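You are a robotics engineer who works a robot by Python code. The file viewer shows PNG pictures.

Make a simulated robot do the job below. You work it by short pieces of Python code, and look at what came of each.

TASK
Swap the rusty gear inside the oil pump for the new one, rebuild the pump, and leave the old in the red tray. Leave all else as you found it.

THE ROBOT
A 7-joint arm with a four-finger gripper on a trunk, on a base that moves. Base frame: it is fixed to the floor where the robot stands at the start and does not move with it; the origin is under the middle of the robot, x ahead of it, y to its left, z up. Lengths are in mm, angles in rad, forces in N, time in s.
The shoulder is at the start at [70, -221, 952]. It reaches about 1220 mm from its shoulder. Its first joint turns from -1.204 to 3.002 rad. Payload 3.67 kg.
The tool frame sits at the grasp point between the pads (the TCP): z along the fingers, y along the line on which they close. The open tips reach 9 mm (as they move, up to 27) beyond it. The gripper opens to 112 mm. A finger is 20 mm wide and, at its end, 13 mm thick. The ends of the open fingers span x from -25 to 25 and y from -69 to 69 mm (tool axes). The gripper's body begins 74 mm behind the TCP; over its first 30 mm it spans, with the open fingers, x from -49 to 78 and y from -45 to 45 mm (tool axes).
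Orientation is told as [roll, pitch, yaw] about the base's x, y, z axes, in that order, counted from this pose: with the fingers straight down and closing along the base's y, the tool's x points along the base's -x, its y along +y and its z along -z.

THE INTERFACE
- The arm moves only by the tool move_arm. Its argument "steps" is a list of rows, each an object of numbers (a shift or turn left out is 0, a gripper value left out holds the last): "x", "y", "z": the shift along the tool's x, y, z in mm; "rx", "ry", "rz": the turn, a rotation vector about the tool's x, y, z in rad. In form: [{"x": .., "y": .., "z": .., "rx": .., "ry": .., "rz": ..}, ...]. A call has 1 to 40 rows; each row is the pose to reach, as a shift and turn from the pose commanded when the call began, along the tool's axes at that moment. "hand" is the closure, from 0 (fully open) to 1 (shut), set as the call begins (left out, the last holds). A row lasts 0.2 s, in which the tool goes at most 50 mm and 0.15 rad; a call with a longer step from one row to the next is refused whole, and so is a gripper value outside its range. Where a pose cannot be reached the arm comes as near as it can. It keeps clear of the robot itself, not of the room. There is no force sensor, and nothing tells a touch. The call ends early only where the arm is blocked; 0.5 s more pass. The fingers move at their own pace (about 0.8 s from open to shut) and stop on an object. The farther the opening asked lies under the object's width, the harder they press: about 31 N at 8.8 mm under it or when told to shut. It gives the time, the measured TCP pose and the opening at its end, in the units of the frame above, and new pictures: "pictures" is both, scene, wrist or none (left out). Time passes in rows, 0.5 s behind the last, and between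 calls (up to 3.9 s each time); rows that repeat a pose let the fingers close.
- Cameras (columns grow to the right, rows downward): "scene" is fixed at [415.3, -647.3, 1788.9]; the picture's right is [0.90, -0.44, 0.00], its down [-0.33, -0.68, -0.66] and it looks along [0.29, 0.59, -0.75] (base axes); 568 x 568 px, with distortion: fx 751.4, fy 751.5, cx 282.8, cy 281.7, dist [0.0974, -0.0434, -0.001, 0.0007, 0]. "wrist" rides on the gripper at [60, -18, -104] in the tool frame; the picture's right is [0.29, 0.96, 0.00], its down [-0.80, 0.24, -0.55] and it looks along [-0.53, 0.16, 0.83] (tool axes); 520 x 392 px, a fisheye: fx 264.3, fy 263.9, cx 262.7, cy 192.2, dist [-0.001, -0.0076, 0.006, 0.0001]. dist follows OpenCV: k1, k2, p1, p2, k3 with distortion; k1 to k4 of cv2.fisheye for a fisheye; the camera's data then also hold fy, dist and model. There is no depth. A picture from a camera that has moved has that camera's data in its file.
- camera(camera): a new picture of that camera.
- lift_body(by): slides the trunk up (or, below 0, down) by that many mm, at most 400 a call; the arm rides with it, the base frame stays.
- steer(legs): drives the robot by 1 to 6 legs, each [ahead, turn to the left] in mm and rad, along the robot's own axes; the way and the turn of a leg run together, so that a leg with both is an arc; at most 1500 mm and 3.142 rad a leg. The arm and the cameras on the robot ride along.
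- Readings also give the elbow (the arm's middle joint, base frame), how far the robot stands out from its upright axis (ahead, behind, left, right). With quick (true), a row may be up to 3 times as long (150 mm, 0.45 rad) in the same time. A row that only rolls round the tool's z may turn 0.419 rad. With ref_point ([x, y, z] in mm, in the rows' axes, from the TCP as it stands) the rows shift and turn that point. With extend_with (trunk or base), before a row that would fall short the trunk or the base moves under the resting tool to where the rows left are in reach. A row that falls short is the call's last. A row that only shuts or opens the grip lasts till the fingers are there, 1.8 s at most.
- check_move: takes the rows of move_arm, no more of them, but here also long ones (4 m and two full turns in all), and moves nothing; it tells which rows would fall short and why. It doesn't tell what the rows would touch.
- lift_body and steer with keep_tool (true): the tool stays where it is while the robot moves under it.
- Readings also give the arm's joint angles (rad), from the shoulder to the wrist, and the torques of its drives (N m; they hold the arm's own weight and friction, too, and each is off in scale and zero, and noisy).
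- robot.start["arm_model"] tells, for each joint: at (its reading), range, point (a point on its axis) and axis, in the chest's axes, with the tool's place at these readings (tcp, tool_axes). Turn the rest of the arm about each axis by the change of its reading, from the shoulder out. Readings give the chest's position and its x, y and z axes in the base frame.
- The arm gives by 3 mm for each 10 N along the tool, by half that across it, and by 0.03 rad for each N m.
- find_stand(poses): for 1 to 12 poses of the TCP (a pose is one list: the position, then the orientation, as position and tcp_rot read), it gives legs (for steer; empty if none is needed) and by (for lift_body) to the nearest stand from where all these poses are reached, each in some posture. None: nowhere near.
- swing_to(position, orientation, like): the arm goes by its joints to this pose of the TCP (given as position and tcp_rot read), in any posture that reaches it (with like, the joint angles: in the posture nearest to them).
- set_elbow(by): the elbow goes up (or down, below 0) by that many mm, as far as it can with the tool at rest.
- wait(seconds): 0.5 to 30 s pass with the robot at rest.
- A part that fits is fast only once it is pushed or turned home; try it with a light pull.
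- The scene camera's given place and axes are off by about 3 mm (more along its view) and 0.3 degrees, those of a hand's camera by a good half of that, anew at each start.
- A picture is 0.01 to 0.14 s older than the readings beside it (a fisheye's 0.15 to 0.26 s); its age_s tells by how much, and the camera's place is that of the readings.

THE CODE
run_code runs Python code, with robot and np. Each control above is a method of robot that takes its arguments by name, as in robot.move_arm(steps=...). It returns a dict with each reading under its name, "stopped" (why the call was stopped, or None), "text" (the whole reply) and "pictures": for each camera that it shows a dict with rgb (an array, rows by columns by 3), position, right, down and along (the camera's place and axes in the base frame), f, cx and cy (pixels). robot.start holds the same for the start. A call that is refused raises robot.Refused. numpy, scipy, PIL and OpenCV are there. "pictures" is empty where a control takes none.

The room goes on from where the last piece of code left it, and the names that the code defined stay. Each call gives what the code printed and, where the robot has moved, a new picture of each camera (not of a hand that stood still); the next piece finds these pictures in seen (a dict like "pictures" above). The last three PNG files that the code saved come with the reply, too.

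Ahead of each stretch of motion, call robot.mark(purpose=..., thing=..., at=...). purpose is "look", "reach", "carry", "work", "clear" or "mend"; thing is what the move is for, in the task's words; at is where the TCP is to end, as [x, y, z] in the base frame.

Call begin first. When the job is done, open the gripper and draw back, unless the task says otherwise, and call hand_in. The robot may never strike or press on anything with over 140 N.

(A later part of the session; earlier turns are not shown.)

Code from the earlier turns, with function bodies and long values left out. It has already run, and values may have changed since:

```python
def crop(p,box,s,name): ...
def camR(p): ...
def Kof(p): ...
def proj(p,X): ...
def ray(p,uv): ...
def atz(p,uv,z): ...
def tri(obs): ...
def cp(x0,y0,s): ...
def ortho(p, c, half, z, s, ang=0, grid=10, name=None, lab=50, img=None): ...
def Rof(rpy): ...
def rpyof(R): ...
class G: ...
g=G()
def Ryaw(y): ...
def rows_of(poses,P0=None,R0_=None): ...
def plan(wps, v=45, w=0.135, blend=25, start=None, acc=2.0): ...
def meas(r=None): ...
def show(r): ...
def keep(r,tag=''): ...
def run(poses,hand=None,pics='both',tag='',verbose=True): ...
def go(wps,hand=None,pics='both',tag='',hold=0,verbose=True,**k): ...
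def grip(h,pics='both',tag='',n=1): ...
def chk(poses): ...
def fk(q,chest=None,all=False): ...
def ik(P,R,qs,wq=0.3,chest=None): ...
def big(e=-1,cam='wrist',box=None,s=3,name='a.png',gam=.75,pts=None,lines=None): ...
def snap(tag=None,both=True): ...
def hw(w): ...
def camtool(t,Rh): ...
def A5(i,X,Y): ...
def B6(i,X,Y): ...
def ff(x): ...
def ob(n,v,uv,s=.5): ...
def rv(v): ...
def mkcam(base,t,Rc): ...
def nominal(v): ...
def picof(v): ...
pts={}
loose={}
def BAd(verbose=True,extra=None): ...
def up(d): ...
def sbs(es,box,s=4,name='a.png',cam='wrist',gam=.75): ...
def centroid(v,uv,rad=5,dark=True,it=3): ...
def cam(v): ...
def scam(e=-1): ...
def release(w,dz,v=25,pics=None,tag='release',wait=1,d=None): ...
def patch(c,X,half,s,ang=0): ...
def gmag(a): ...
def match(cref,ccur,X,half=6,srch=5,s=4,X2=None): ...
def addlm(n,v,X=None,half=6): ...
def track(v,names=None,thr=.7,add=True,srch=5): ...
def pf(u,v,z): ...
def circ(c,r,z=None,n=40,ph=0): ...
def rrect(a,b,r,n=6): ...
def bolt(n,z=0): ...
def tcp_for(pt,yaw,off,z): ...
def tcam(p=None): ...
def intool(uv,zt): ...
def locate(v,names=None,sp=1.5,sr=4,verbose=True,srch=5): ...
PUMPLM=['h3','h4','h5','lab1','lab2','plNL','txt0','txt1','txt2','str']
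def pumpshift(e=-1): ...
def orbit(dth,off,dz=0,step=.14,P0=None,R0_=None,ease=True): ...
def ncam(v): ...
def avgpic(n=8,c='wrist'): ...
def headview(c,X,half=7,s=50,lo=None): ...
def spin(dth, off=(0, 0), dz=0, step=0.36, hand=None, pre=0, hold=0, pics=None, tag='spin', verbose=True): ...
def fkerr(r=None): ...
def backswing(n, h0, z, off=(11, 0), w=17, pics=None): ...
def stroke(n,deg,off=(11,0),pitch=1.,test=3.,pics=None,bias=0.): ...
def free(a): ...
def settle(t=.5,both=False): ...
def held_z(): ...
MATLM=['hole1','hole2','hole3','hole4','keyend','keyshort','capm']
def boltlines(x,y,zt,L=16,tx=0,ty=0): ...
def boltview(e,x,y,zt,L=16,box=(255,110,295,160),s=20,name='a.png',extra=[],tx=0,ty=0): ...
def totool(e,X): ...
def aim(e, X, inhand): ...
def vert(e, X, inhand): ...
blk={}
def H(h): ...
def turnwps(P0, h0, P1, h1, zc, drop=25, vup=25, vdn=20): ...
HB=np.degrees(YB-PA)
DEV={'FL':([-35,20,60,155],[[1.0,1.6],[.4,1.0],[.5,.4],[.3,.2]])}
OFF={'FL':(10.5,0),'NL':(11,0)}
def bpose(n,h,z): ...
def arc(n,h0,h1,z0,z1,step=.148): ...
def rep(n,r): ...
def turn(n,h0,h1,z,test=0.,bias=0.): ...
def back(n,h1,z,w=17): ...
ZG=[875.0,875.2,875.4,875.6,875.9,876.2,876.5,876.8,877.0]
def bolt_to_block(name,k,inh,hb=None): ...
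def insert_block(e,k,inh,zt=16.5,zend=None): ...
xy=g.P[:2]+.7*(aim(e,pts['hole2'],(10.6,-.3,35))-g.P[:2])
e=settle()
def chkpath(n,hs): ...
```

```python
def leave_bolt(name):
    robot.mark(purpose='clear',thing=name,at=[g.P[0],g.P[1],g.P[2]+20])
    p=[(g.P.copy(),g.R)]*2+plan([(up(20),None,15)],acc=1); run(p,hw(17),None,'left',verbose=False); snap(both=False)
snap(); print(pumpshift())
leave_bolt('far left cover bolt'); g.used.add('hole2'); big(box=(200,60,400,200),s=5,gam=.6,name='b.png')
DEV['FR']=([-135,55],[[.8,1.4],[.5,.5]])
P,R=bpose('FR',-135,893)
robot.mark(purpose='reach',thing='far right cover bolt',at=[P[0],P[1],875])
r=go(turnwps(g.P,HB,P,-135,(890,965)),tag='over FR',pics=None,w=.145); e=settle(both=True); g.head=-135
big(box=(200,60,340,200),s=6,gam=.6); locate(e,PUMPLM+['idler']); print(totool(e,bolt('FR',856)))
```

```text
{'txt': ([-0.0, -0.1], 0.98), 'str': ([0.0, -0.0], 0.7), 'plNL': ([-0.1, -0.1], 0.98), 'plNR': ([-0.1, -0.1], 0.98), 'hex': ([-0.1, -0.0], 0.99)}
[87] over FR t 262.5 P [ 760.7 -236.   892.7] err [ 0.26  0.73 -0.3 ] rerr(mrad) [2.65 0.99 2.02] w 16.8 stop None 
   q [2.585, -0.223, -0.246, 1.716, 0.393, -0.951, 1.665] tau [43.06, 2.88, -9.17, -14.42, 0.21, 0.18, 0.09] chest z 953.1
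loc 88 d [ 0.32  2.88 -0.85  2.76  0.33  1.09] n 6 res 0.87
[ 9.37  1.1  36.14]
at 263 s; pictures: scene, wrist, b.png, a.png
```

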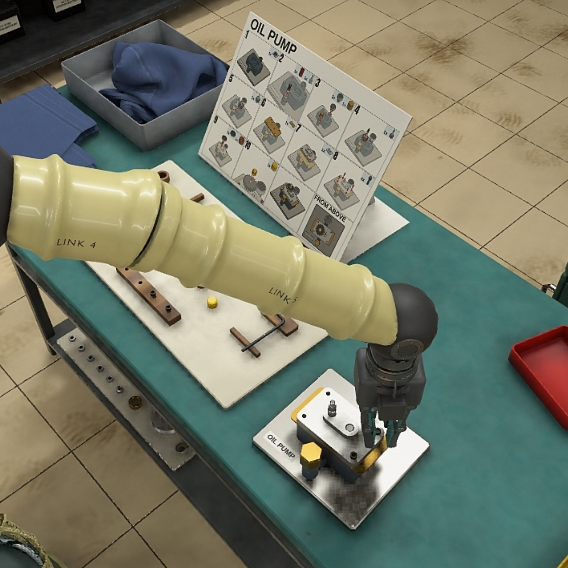

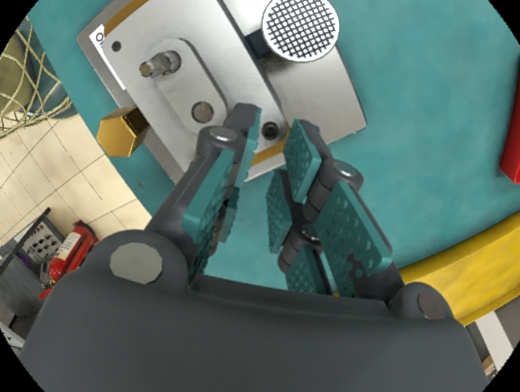

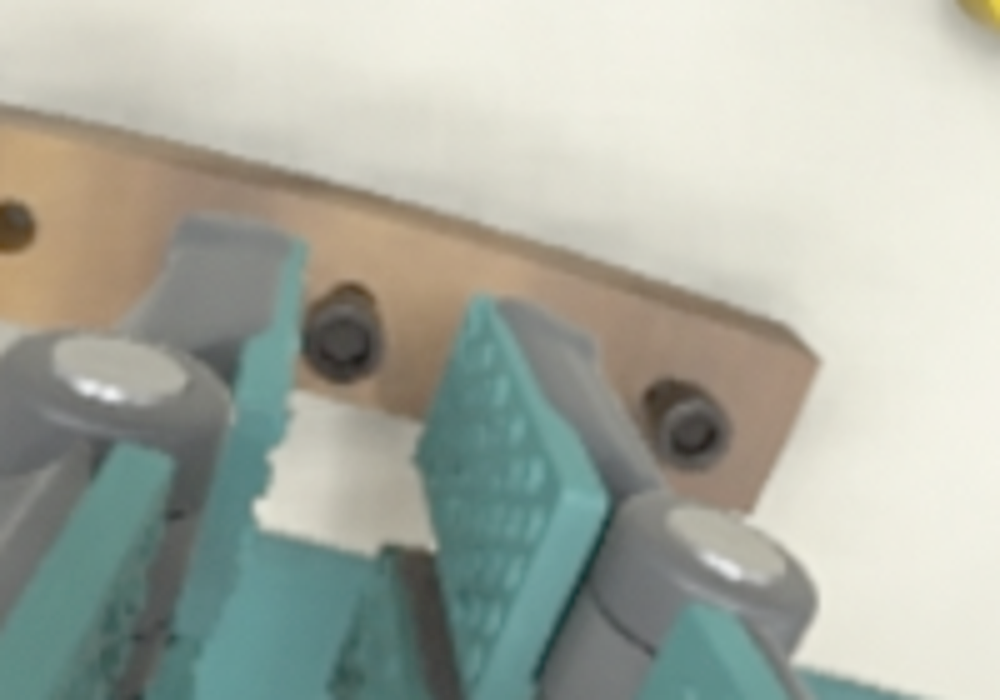

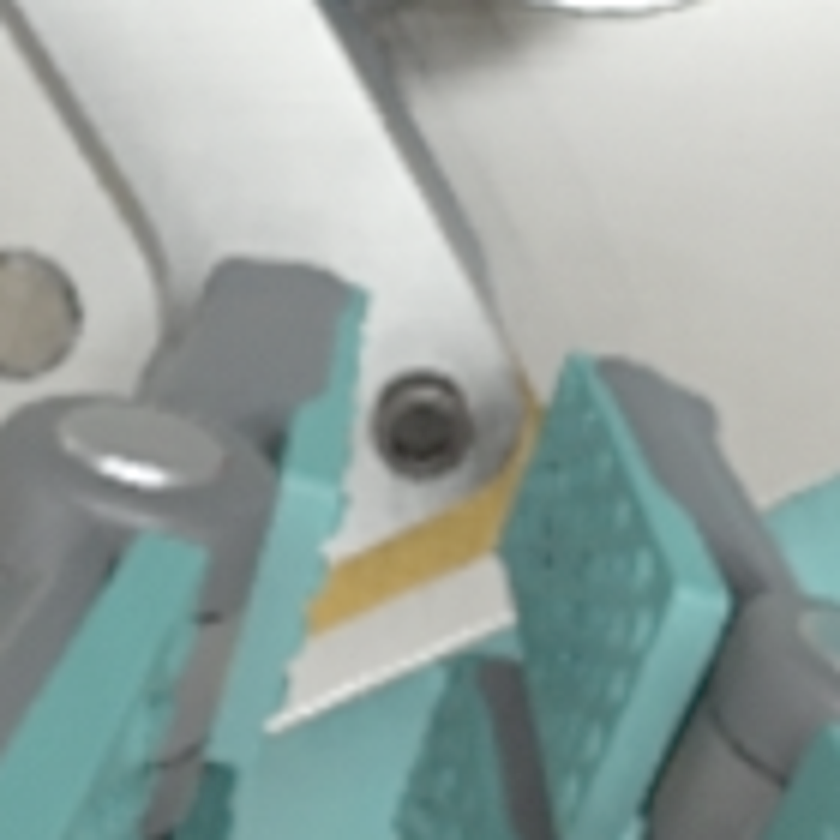

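```python
t=intool(cp(200,60,6)(422,430),36.1); print(t)
def setdev(n,i,t):
    d=bolt(n)[:2]-(g.P+g.R@np.array([t[0],t[1]+.1,0]))[:2]; DEV[n][1][i]=list(d); print('dev',d)
setdev('FR',0,t)
def unscrew(n,name,h0,h1,ks=range(8)):
    if 0 in ks:
        P,R=bpose(n,h0,ZG[0]+.3); go([(P+[0,0,6],R,8),(P,R,4)],pics=None,tag='at '+n); snap(both=False); g.turn[n]=0
    robot.mark(purpose='work',thing=name,at=[*bolt(n)[:2],877])
    for k in ks:
        z=max(ZG[k],875.4)
        if k: back(n,h0,z)
        a=turn(n,h0,h1,z,test=3.5 if k==7 else 0); snap(both=False)
    return a
e0=len(g.log); unscrew('FR','far right cover bolt',-135,53,range(2)); sbs([e0,e0+1,e0+3],(245,105,295,165),s=9,gam=.5)
```

```text
[ 9.51  0.89 36.1 ]
dev [0.32 2.71]
[89] at FR t 264.5 P [ 761.4 -239.   875.4] err [ 0.47 -0.96  0.1 ] rerr(mrad) [2.65 0.99 2.02] w 16.8 stop None 
   q [2.566, -0.218, -0.244, 1.726, 0.398, -0.922, 1.658] tau [44.82, 1.09, -9.59, -14.24, 0.18, 0.15, 0.18] chest z 953.1
90 FR turn 188 err [ 0.9 -0.9  0.4] fkz 1.7 w 8.8 tau [44.05, -9.63, 8.79, -12.24, 0.38, -0.27, 0.26] q7 -0.77 None
92 FR turn 376 err [ 1.5 -0.9  0.5] fkz 2.0 w 8.9 tau [44.78, -10.01, 7.28, -11.4, -0.1, 0.08, 0.22] q7 -0.764 None
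at 282 s; pictures: scene, wrist, a.png
```

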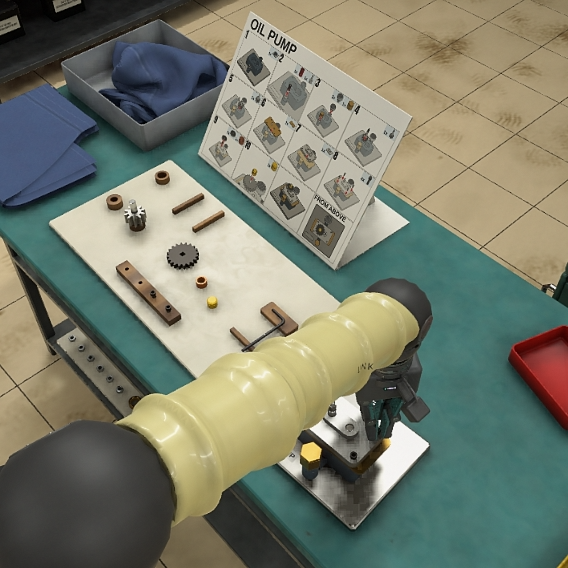

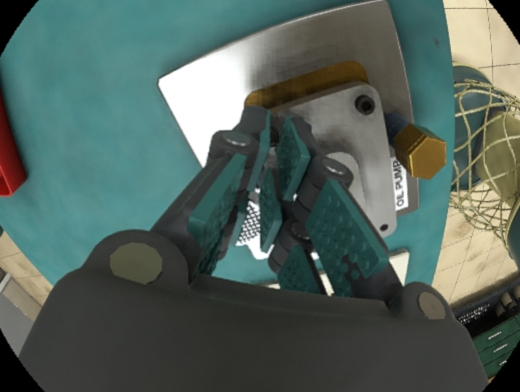

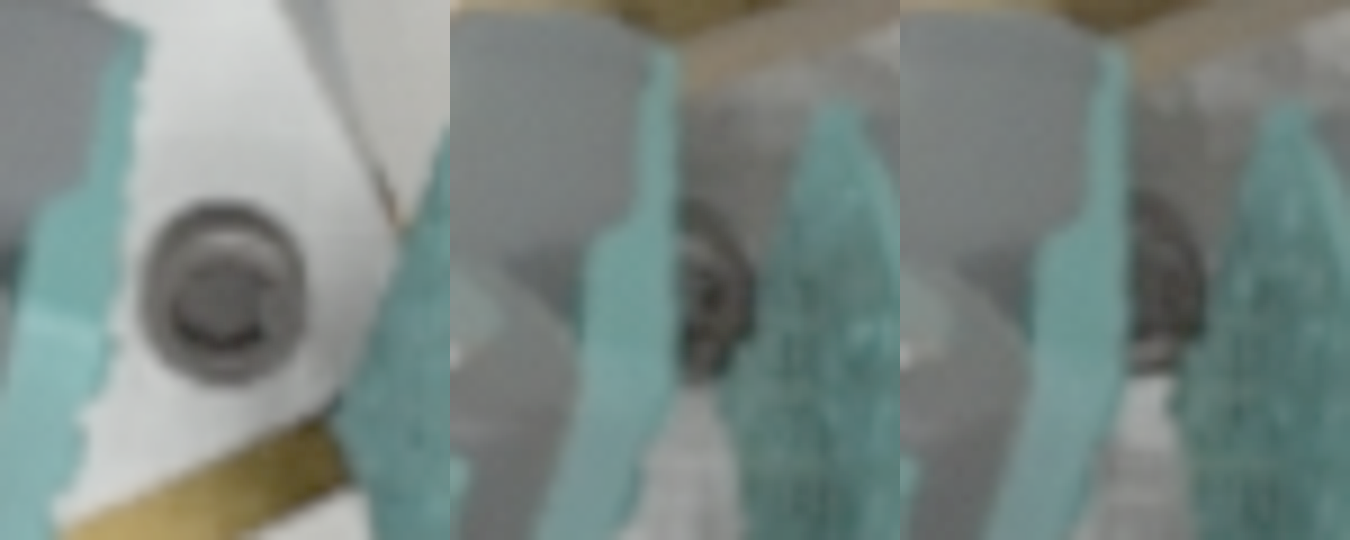

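```python
unscrew('FR','far right cover bolt',-135,53,range(2,8)); e=settle(); show(g.last); print(fkerr()); boltview(e,10.7,-.1,16.5)
```

```text
94 FR turn 564 err [ 2.  -0.9  1.3] fkz 2.1 w 8.9 tau [42.71, -11.45, 8.95, -11.03, 0.48, 0.28, 0.22] q7 -0.766 None
96 FR turn 752 err [ 1.2 -1.7 -0.6] fkz 0.8 w 9.9 tau [45.99, -10.65, 10.8, -12.44, 0.65, -0.06, 0.04] q7 -0.763 None
98 FR turn 940 err [ 0.9 -0.3  1.2] fkz 1.9 w 8.7 tau [44.89, -10.91, 10.37, -11.86, 0.97, 0.58, 0.13] q7 -0.766 None
100 FR turn 1128 err [ 1.9 -1.2 -0. ] fkz 1.0 w 9.6 tau [46.75, -10.68, 11.91, -13.77, 0.53, 0.66, 0.2] q7 -0.756 None
102 FR turn 1316 err [ 1.  -1.7  0.3] fkz -0.7 w 9.5 tau [48.06, -11.92, 11.09, -14.39, 0.51, 1.5, 0.11] q7 -0.761 None
104 FR turn 1504 err [ 0.3 -0.4 -0.9] fkz 0.8 w 9.7 tau [45.83, -10.86, 10.15, -12.74, 0.52, 0.01, 0.2] q7 -0.759 None
t 352.2 P [ 768.5 -216.8  879.8] err [ 0.37 -0.55 -1.02] rerr(mrad) [ 0.96 -0.29  1.8 ] w 9.7 stop None 
   q [2.501, 0.401, 0.429, 1.702, -0.667, -1.04, -0.759] tau [45.86, -10.66, 8.91, -13.23, 0.27, 0.26, 0.26] chest z 952.3
[1.55 0.31 0.75]
at 352 s; pictures: scene, wrist, a.png
```

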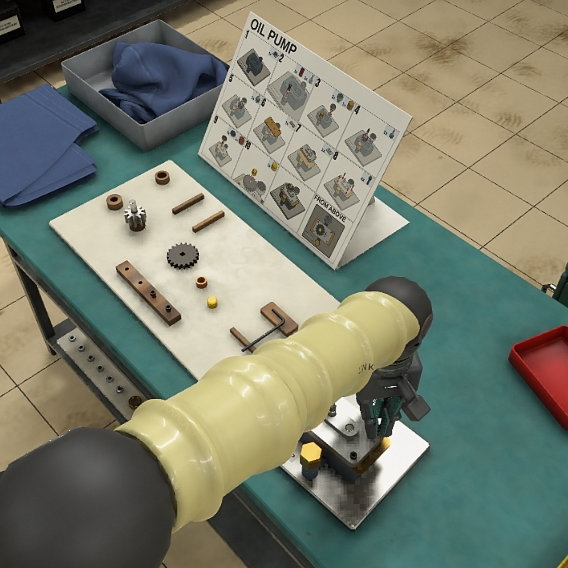

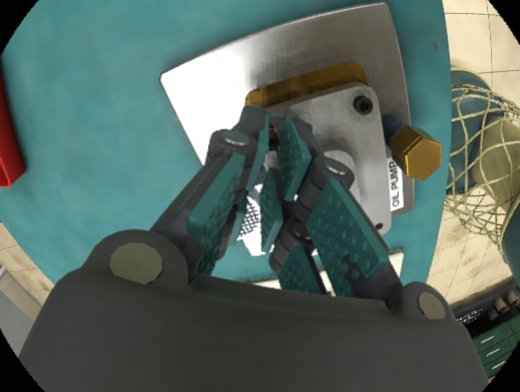

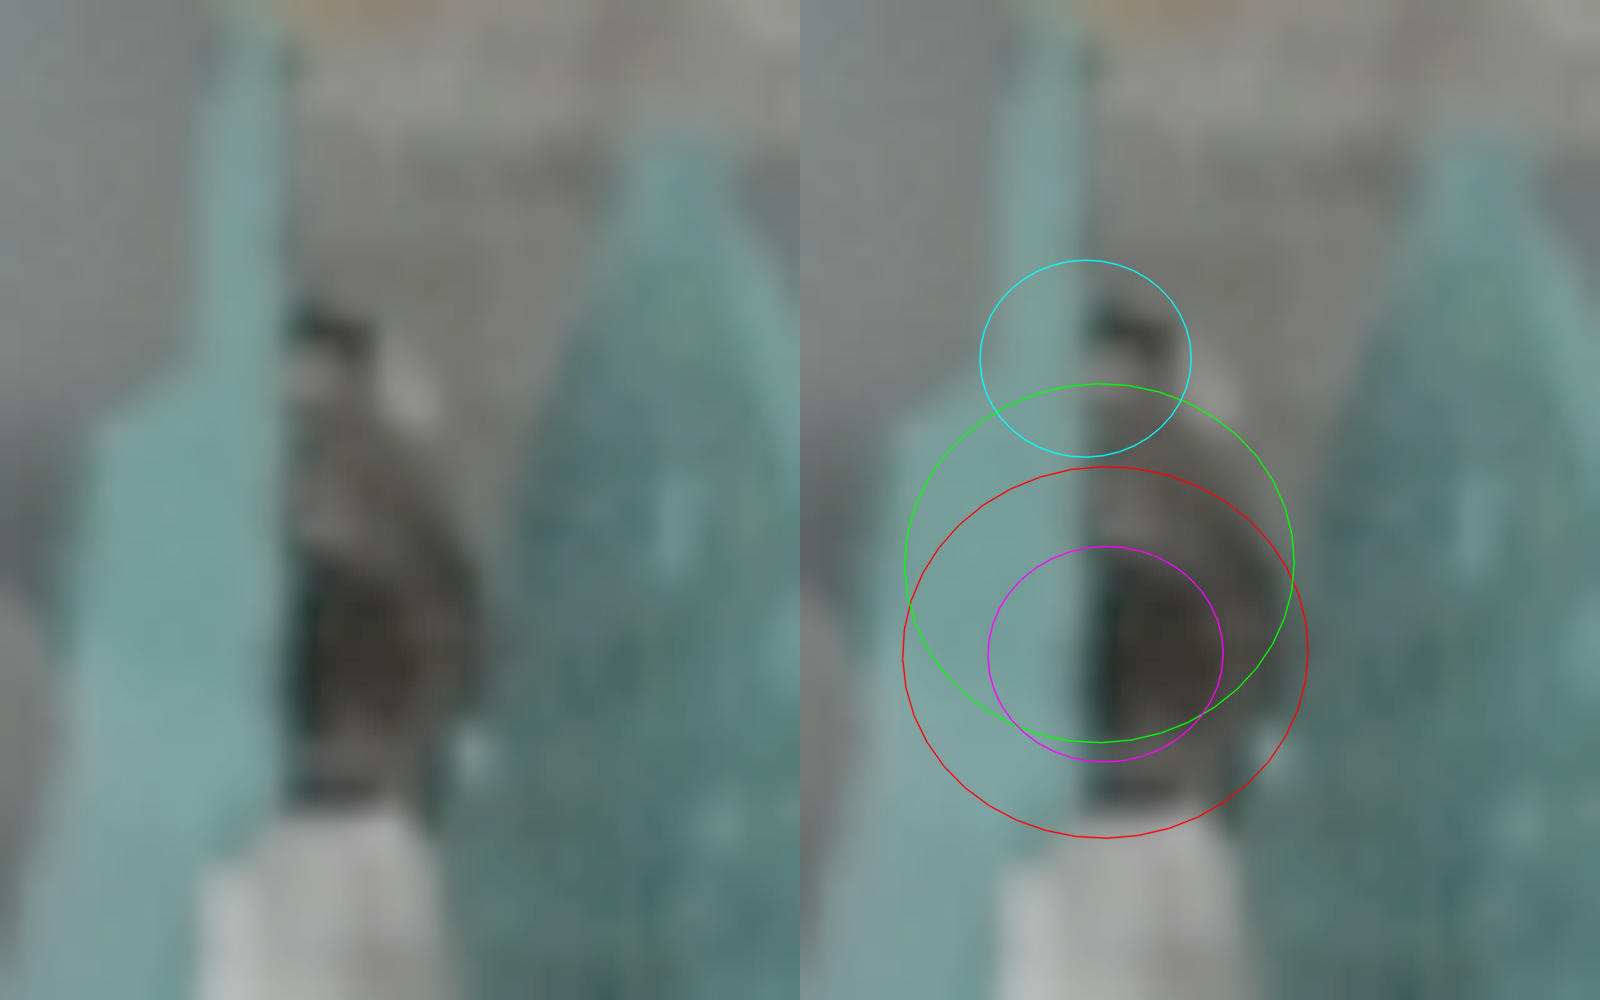

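```python
addlm('blkC',14,half=5); addlm('blkD',14,half=5); addlm('blkA',5,half=5); addlm('ringA',14,half=9); addlm('sprm',14,half=7)
MATLM=['hole1','hole2','hole3','hole4','keyend','keyshort','capm','blkA','blkC','blkD','ringA']
def bolt_to_block(name,k,inh,hb):
    Ph,Rh=tcp_for(pts['hole%d'%k]-[.5,.2,0],H(hb),inh,850)
    robot.mark(purpose='carry',thing=name,at=[Ph[0],Ph[1],836.5])
    w=turnwps(up(20),g.head,Ph,hb,(948,900))
    go([(up(20),None,8)]+w,tag='over hole%d'%k,pics=None); e=settle(); g.head=hb
    locate(e,[n for n in MATLM if n not in g.used],sr=6,sp=3); print(list(track(e,[n for n in MATLM if n not in g.used],add=False)),'hole in tool',totool(e,pts['hole%d'%k])); return e
e=bolt_to_block('far right cover bolt',3,(11.1,-.1),HB-180); boltview(e,11.1,-.1,16.5,extra=[totool(e,circ(pts['hole3'],3.3))])
```

```text
[106] over hole3 t 356.5 P [578.  226.3 848.9] err [ 3.73 -1.24 -1.1 ] rerr(mrad) [3.42 2.88 2.38] w 9.7 stop None 
   q [2.59, -0.218, 0.768, 1.78, -0.311, -0.838, 0.738] tau [36.67, 18.61, 1.97, -14.25, 0.23, 0.02, 0.05] chest z 952.5
loc 107 d [ 2.18 -0.25 -0.85  2.99  1.97  2.38] n 4 res 1.22
['hole4', 'keyshort', 'blkC', 'ringA'] hole in tool [12.52  0.75 42.92]
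at 357 s; pictures: scene, wrist, a.png
```

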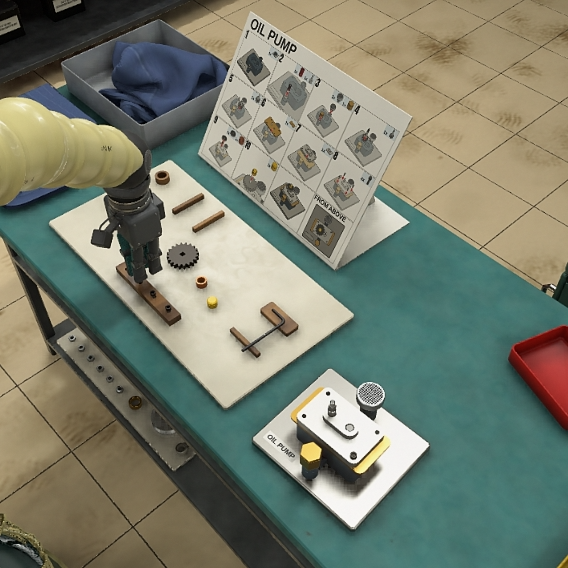

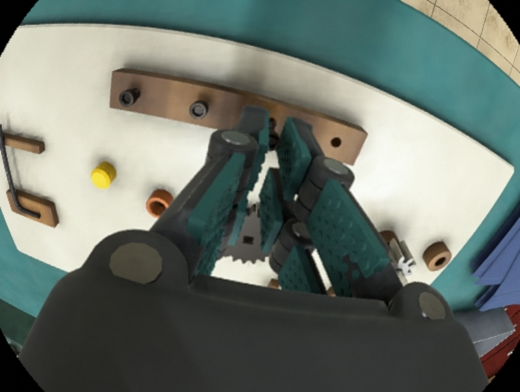

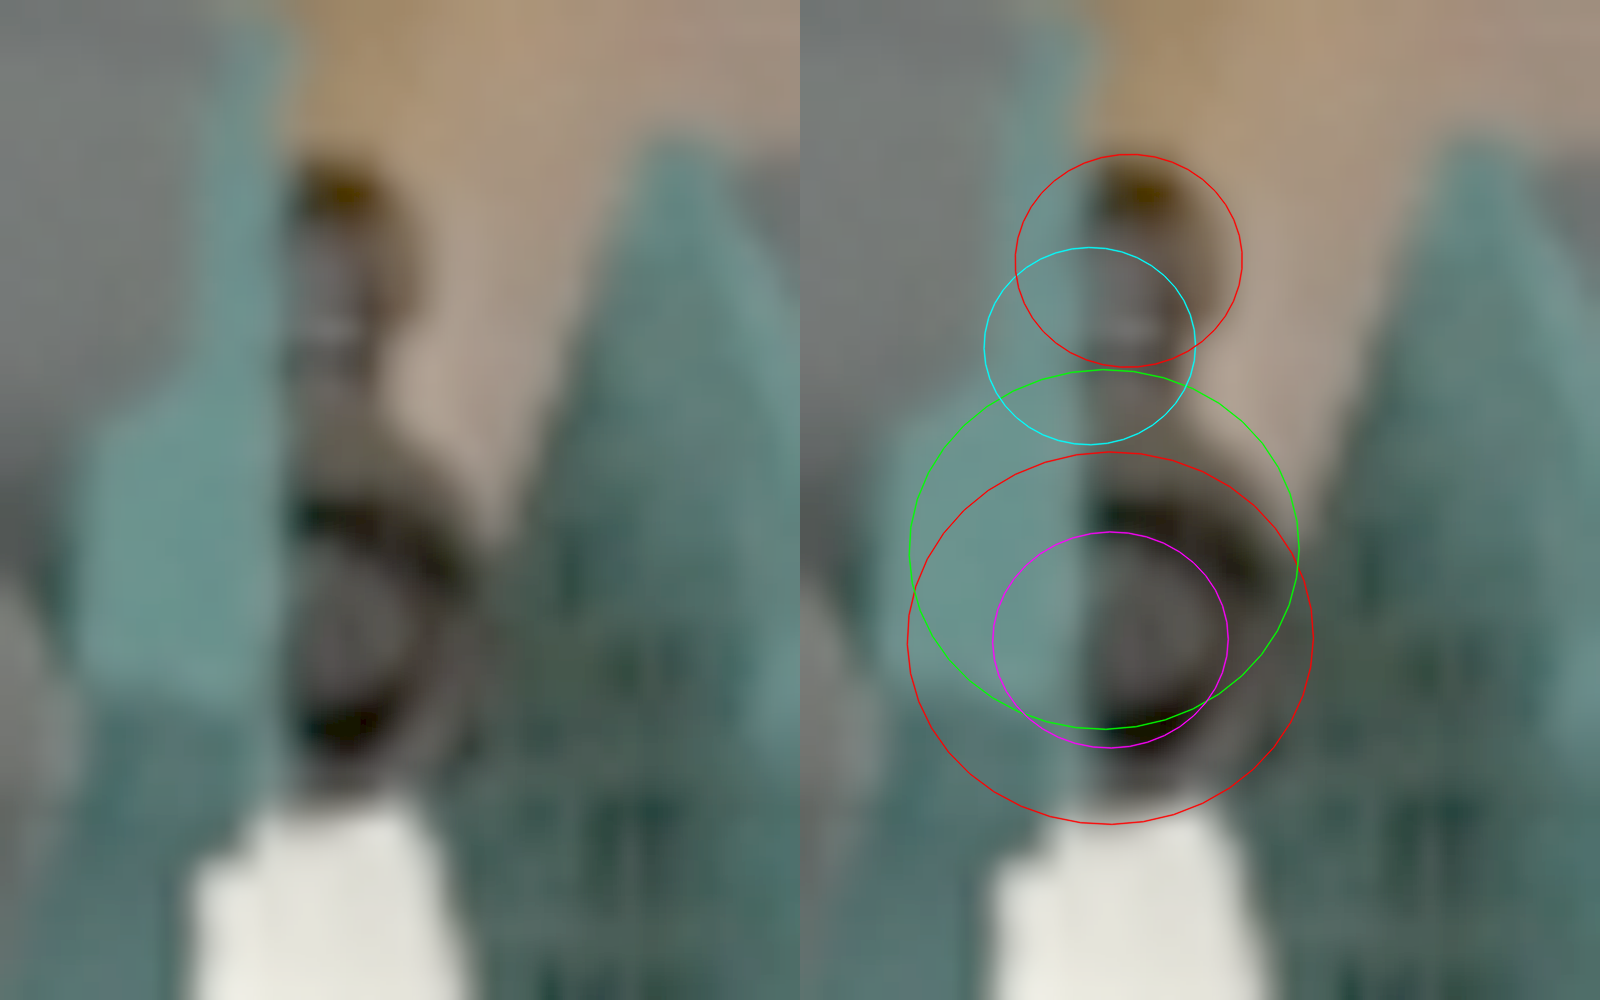

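```python
def toolshift(dx,dy): return (g.P+g.R@np.array([dx,dy,0.]))[:2]
xy=toolshift(1.4,.35)
go([([*xy,847],None,1.5),([*xy,841],None,3)],pics=None,acc=1,tag='bolt3 in'); e=settle(); nm=['hole4','keyshort','blkC','ringA']; d=locate(e,nm,sr=6,sp=3); print(totool(e,pts['hole3']))
boltview(e,11.2,-.2,16.5,extra=[totool(e,circ(pts['hole3'],3.3))])
```

```text
[108] bolt3 in t 358.5 P [575.3 226.8 841.3] err [ 2.47 -0.75  0.3 ] rerr(mrad) [3.42 2.88 2.38] w 9.7 stop None 
   q [2.585, -0.227, 0.764, 1.789, -0.311, -0.822, 0.742] tau [37.1, 17.91, 2.01, -14.99, 0.05, 0.08, 0.16] chest z 952.5
loc 109 d [ 0.98  0.25 -0.73  2.1   3.21  2.34] n 4 res 1.4
[10.05 -0.35 34.04]
at 359 s; pictures: scene, wrist, a.png
```

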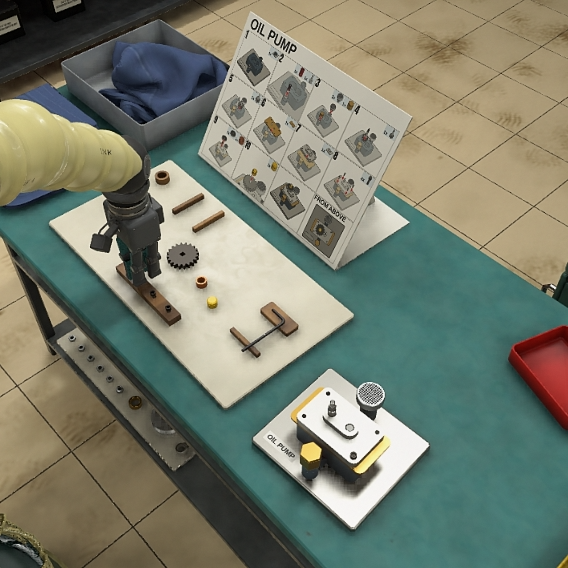

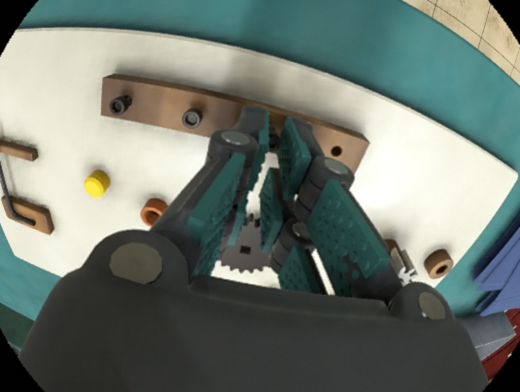

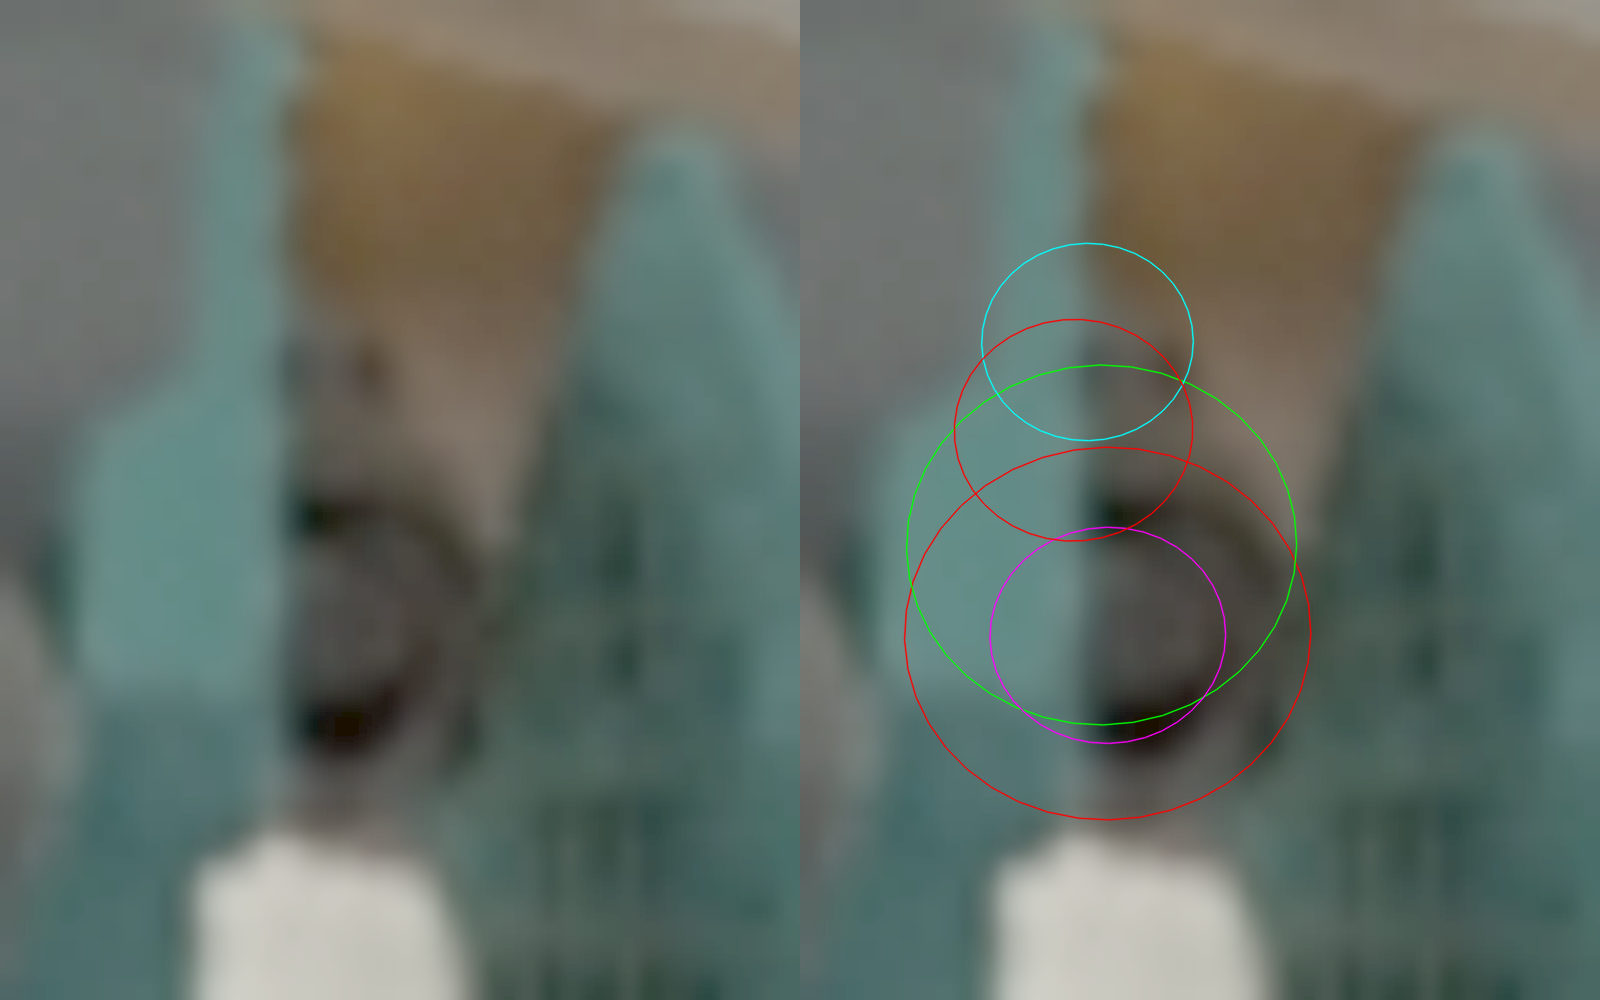

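```python
xy=toolshift(-.6,0); go([([*xy,836],None,3)],pics=None,acc=1,tag='bolt3 home'); blk[3]=(g.P.copy(),g.R.copy())
leave_bolt('far right cover bolt'); g.used.add('hole3'); big(box=(100,60,400,200),s=4,gam=.6,name='b.png')
OFF['NR']=(-10.5,0); DEV['NR']=([-35,20,60,155],[[.6,1.5],[.4,1.0],[.5,.4],[.3,.2]])
P,R=bpose('NR',-35,893)
robot.mark(purpose='reach',thing='near right cover bolt',at=[P[0],P[1],875])
r=go(turnwps(g.P,g.head,P,-35,(905,945)),tag='over NR',pics=None,w=.145); e=settle(both=True); g.head=-35
big(box=(200,90,340,230),s=6,gam=.6); locate(e,PUMPLM+['idler']); print(totool(e,bolt('NR',856)))
```

```text
[110] bolt3 home t 359.8 P [574.5 226.2 835.2] err [ 1.09 -1.49 -0.8 ] rerr(mrad) [3.42 2.88 2.38] w 9.7 stop None 
   q [2.58, -0.232, 0.761, 1.791, -0.312, -0.813, 0.742] tau [35.58, 18.74, 2.53, -13.19, 0.06, 0.14, 0.15] chest z 952.5
[112] over NR t 365.6 P [ 707.7 -245.3  892.4] err [ 1.59 -2.59 -0.6 ] rerr(mrad) [1.97 3.62 2.69] w 16.7 stop None 
   q [2.67, 0.312, 0.222, 1.855, -0.473, -0.923, 0.62] tau [39.86, -10.18, 4.75, -13.58, 0.17, 0.19, 0.13] chest z 951.7
loc 113 d [0.65 0.61 0.97 1.91 0.39 1.76] n 7 res 0.25
[-10.25   0.87  37.96]
at 366 s; pictures: scene, wrist, b.png, a.png
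```

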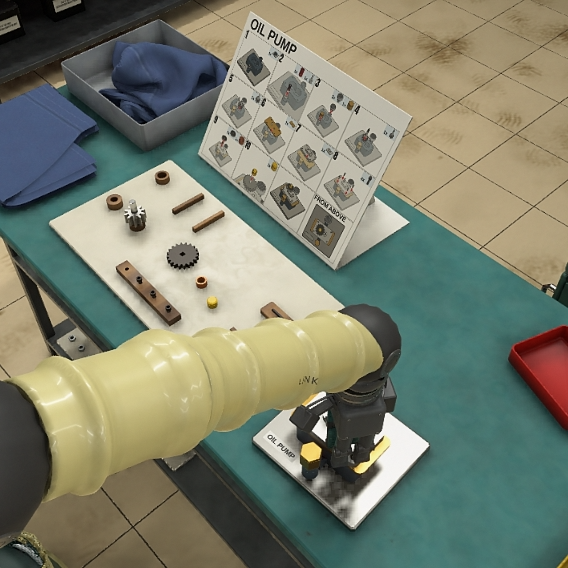

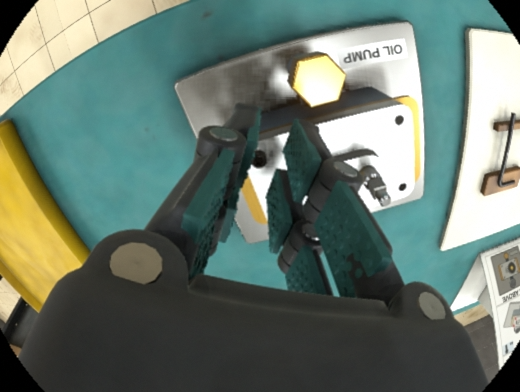

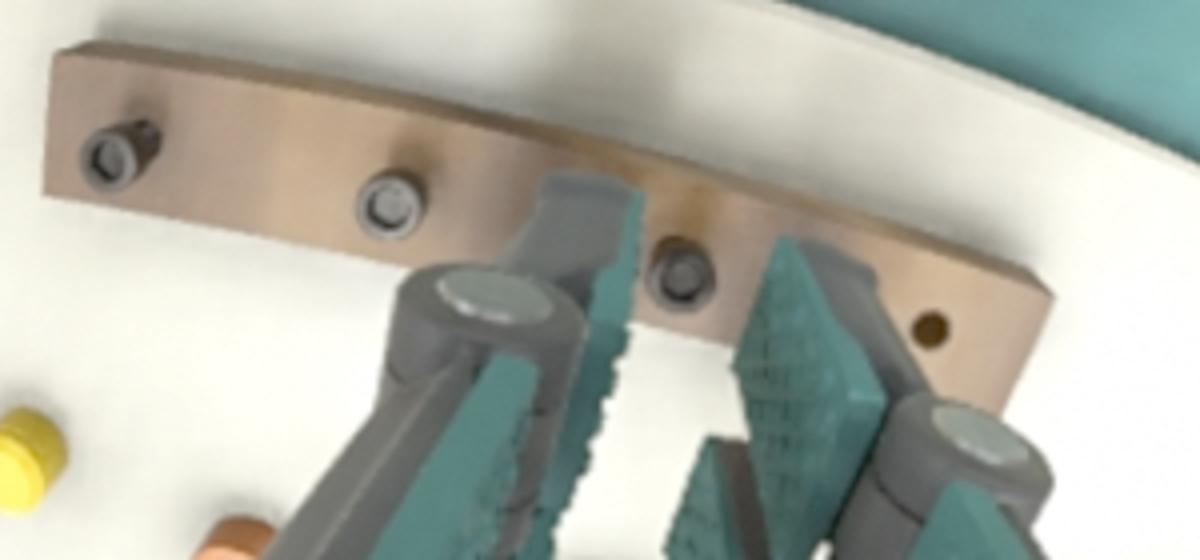

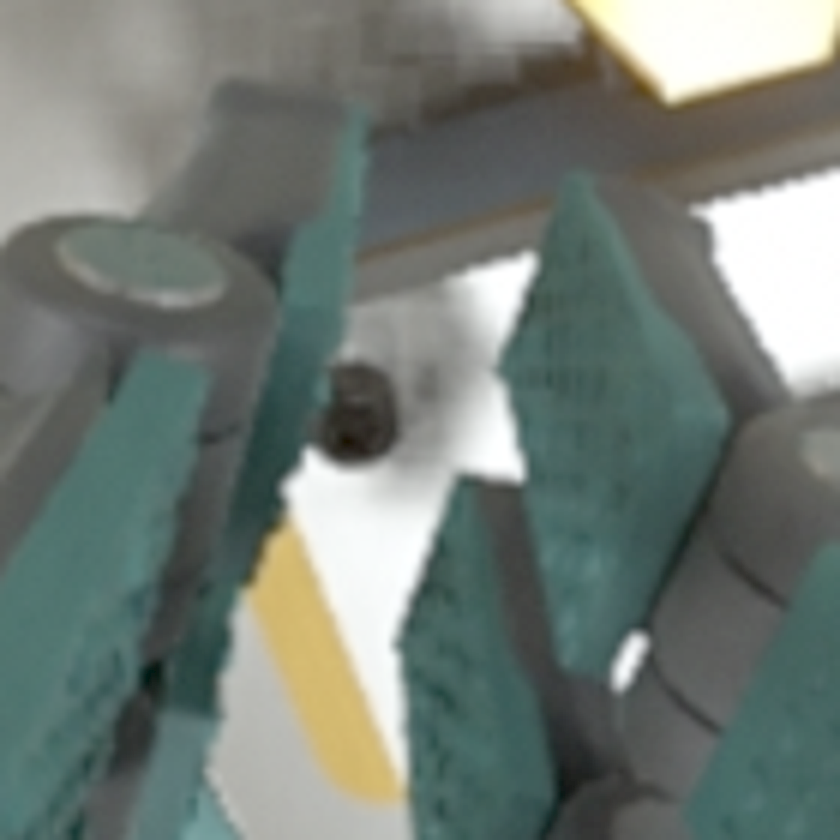

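```python
t=intool(cp(200,90,6)(355,426),37.5); print(t); t=(t+totool(113,bolt('NR',856)))/2; setdev('NR',0,t)
e0=len(g.log); unscrew('NR','near right cover bolt',-35,153,range(2)); sbs([e0,e0+1,e0+3],(235,135,285,195),s=9,gam=.5)
```

```text
[-10.82   0.34  37.5 ]
dev [0.39 0.83]
[114] at NR t 367.3 P [ 707.5 -242.9  876.1] err [ 1.18 -0.86  0.8 ] rerr(mrad) [2.23 4.59 2.69] w 16.7 stop None 
   q [2.653, 0.307, 0.216, 1.866, -0.478, -0.894, 0.623] tau [40.83, -10.51, 6.04, -13.41, 0.14, -0.04, 0.05] chest z 951.6
115 NR turn 188 err [ 1.8 -2.1 -0.2] fkz 0.7 w 9.9 tau [41.76, -17.03, 18.04, -8.79, 0.75, 0.9, 0.17] q7 -2.244 None
117 NR turn 376 err [ 0.8 -2.3  1.6] fkz 0.7 w 8.8 tau [41.21, -16.69, 14.51, -8.07, 0.06, 0.73, 0.16] q7 -2.246 None
at 385 s; pictures: scene, wrist, a.png
```

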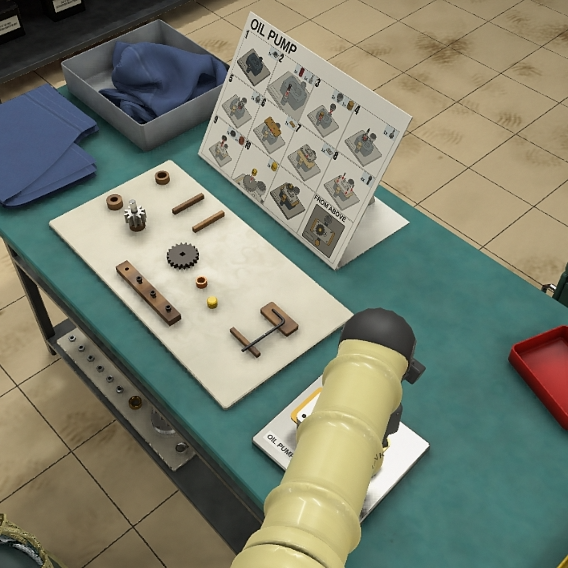

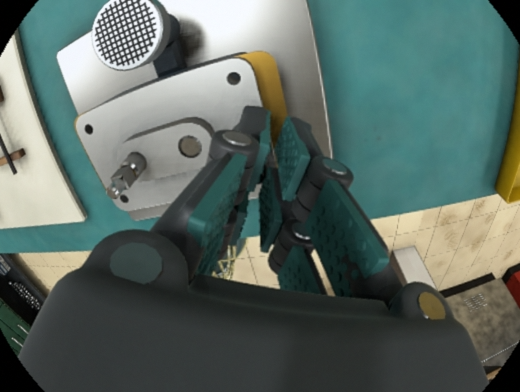

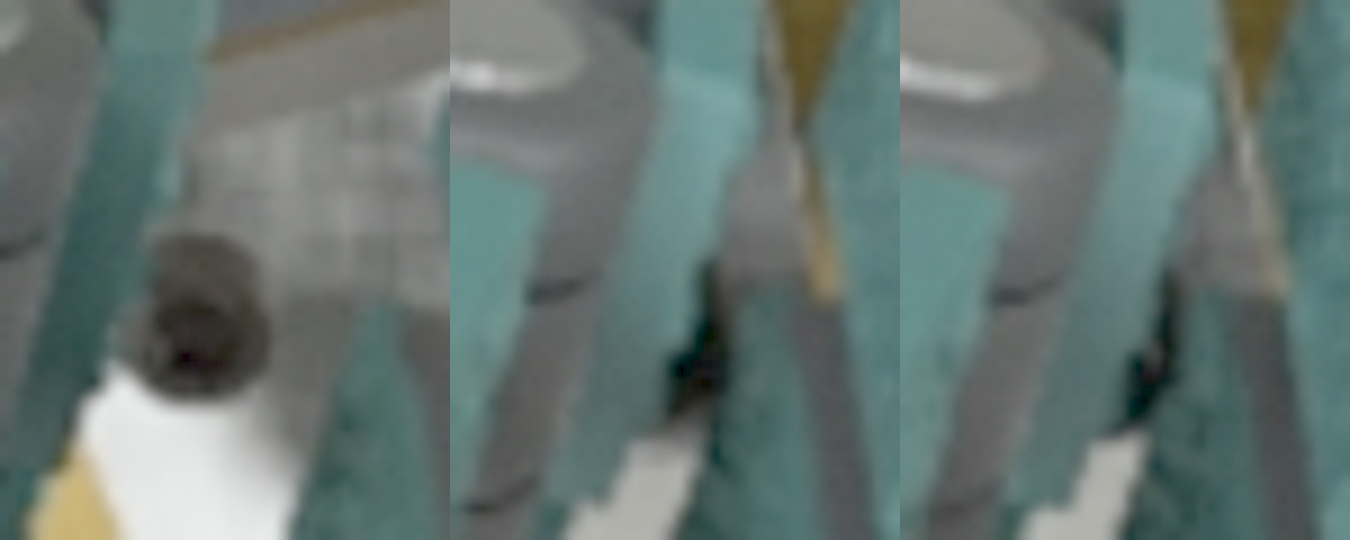

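```python
unscrew('NR','near right cover bolt',-35,153,range(2,7))
back('NR',-35,ZG[7]); e1=settle(); locate(e1,PUMPLM+['idler']); print(totool(e1,bolt('NR',859.8)))
turn('NR',-35,153,ZG[7],test=3.5); e=settle(); show(g.last); print(fkerr()); sbs([e1,e],(235,135,285,195),s=12,gam=.5)
```

```text
119 NR turn 564 err [ 0.9 -2.2  0.4] fkz 0.4 w 8.8 tau [42.83, -16.54, 16.9, -8.51, 0.83, 0.96, 0.2] q7 -2.241 None
121 NR turn 752 err [ 0.  -1.8 -1.4] fkz 0.2 w 10.1 tau [43.57, -16.54, 19.41, -10.3, 0.18, 1.3, 0.31] q7 -2.244 None
123 NR turn 940 err [ 0.3 -2.  -0.6] fkz 0.3 w 9.7 tau [43.38, -16.27, 18.1, -9.37, 0.38, 1.01, 0.33] q7 -2.238 None
125 NR turn 1128 err [ 2.4 -2.5 -0.7] fkz -0.3 w 9.7 tau [45.25, -15.6, 17.4, -9.99, -0.11, 0.67, 0.16] q7 -2.239 None
127 NR turn 1316 err [ 1.1 -2.1  0.2] fkz -0.4 w 9.6 tau [42.31, -17.36, 17.36, -8.97, 0.18, 1.14, 0.11] q7 -2.229 None
loc 129 d [-0.32  1.37  0.27  1.4  -1.99 -0.23] n 7 res 0.47
[-11.29  -0.33  17.29]
130 NR turn 1504 err [ 1.2 -1.5 -0.6] fkz -1.2 w 9.5 tau [43.93, -14.19, 14.87, -8.93, 0.01, 0.05, 0.05] q7 -2.229 None
t 455.0 P [ 728.3 -247.2  880.2] err [ 1.31 -1.91 -0.62] rerr(mrad) [0.   0.   0.47] w 9.5 stop None 
   q [2.321, 0.757, 0.846, 1.812, -1.089, -1.319, -2.229] tau [43.07, -15.64, 15.77, -9.14, 0.22, 0.02, 0.19] chest z 951.3
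[ 1.09 -1.13 -0.98]
at 455 s; pictures: scene, wrist, a.png
```

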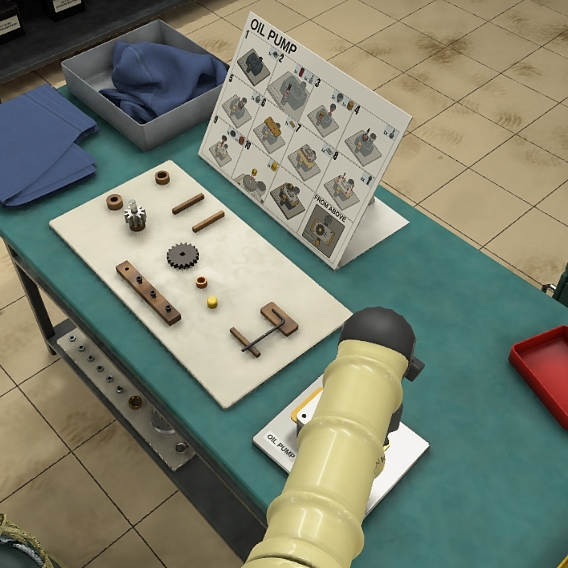

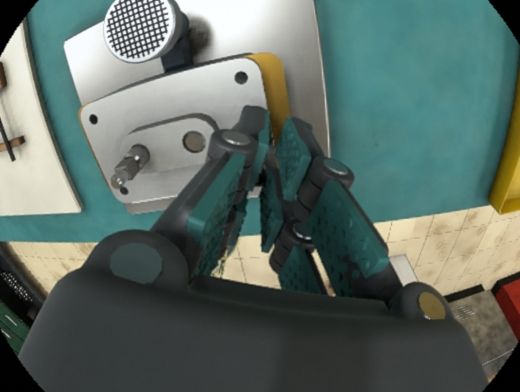

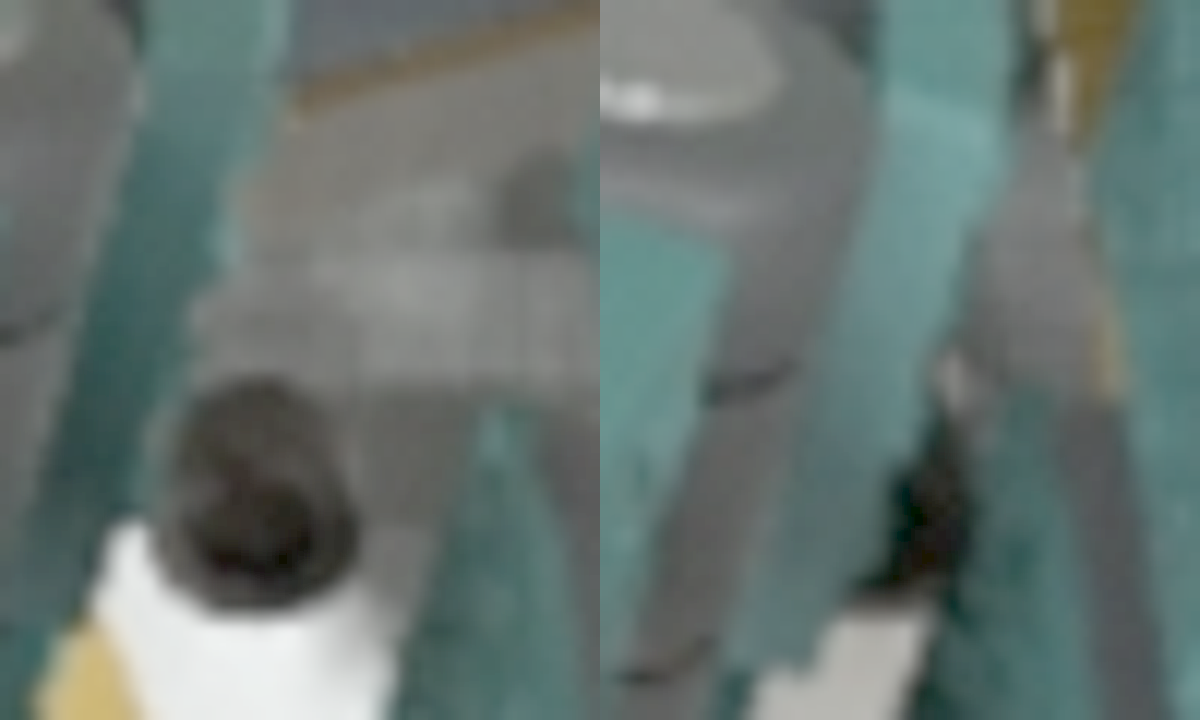

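```python
for v in(51,53,78,84,107,109): 
    o=track(v,[n for n in MATLM if n not in ({'hole1'} if v<60 else {'hole1','hole2'} if v<100 else {'hole1','hole2','hole3'})],add=True,srch=3); print(v,list(o))
loose.update({51:2,53:2,78:3,84:2,107:3,109:2})
BAd(False); print(g.the,[ (n,pts[n]) for n in MATLM])
e=bolt_to_block('near right cover bolt',4,(-11.1,-.1),HB); boltview(e,-11.1,-.1,17,box=(240,140,280,190),extra=[totool(e,circ(pts['hole4'],3.3))])
```

```text
51 ['hole2', 'hole3', 'hole4', 'keyend', 'blkC', 'blkD']
53 ['hole2', 'hole3', 'hole4', 'keyend', 'blkC', 'blkD']
78 ['hole3', 'hole4', 'capm', 'blkC', 'blkD']
84 ['hole3', 'hole4', 'keyend', 'capm', 'blkC', 'blkD']
107 ['hole4', 'keyshort', 'blkC', 'ringA']
109 ['hole4', 'keyshort', 'blkC', 'ringA']
[  58.05  -18.36 -104.24] [('hole1', array([585.2 , 143.67, 806.61])), ('hole2', array([574.4 , 184.25, 806.43])), ('hole3', array([563.69, 224.8 , 806.39])), ('hole4', array([553.04, 265.27, 806.42])), ('keyend', array([663.1 ,  15.7 , 805.05])), ('keyshort', array([743.41,  71.12, 804.29])), ('capm', array([660.21, 134.71, 804.53])), ('blkA', array([577.98, 124.14, 804.25])), ('blkC', array([536.42, 280.53, 804.96])), ('blkD', array([559.29, 285.92, 805.66])), ('ringA', array([588.08, 446.01, 807.57]))]
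[132] over hole4 t 459.5 P [564.9 268.7 849.5] err [ 1.54  1.13 -0.5 ] rerr(mrad) [ 0.47 -1.94  0.97] w 9.5 stop None 
   q [2.225, -0.035, 1.161, 1.726, -0.92, -1.131, -1.908] tau [44.54, 10.23, 12.56, -10.76, -0.18, 0.2, 0.02] chest z 951.0
Traceback (most recent call last):
  File "code69", line 9, in bolt_to_block
    locate(e,[n for n in MATLM if n not in g.used],sr=6,sp=3); print(list(track(e,[n for n in MATLM if n not in g.used],add=False)),'hole in tool',totool(e,pts['hole%d'%k])); return e
    ~~~~~~^^^^^^^^^^^^^^^^^^^^^^^^^^^^^^^^^^^^^^^^^^^^^^^^^^^
  File "code31", line 13, in locate
    s=least_squares(lambda d:np.r_[((proj(mk(d)[0],X)-U)/.3).ravel(),d[:3]/sp,d[3:]/sr],np.zeros(6),loss='soft_l1')
  File "code31", line 13, in <lambda>
    s=least_squares(lambda d:np.r_[((proj(mk(d)[0],X)-U)/.3).ravel(),d[:3]/sp,d[3:]/sr],np.zeros(6),loss='soft_l1')
                                     ~~~~^^^^^^^^^^^^
  File "code2", line 15, in proj
    return np.stack([u*p['f']+p['cx'],v*p['fy']+p['cy']],-1).reshape(sh[:-1]+(2,))
           ~~~~~~~~~~~~~~~~~~~~~~~~~~~~~~~~~~~~~~~~~~~~~~~~~~~~~~~~~^^^^^^^^^^^^^^
ValueError: cannot reshape array of size 0 into shape (2,)
at 460 s; pictures: scene, wrist
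```

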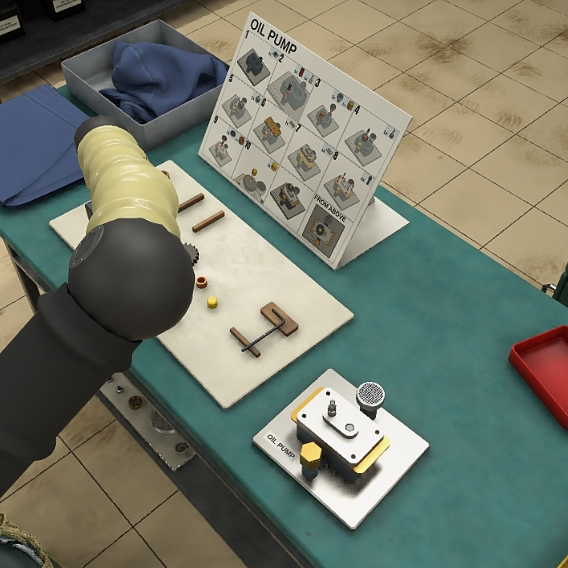

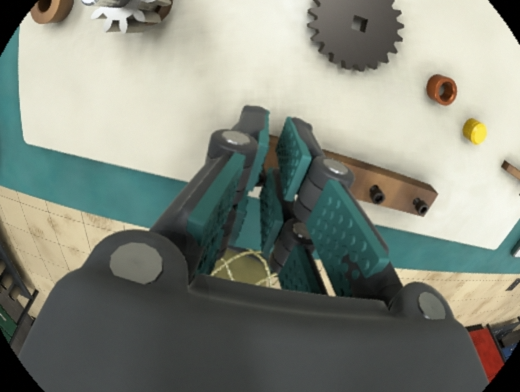

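```python
g.head=HB
big(133,box=(290,0,520,260),s=5.5,gam=.6); big(109,box=(0,60,280,290),s=5.5,gam=.6,name='b.png'); big(84,box=(290,0,520,260),s=5.5,gam=.6,name='c.png');
```

```text
at 460 s; pictures: a.png, b.png, c.png
```

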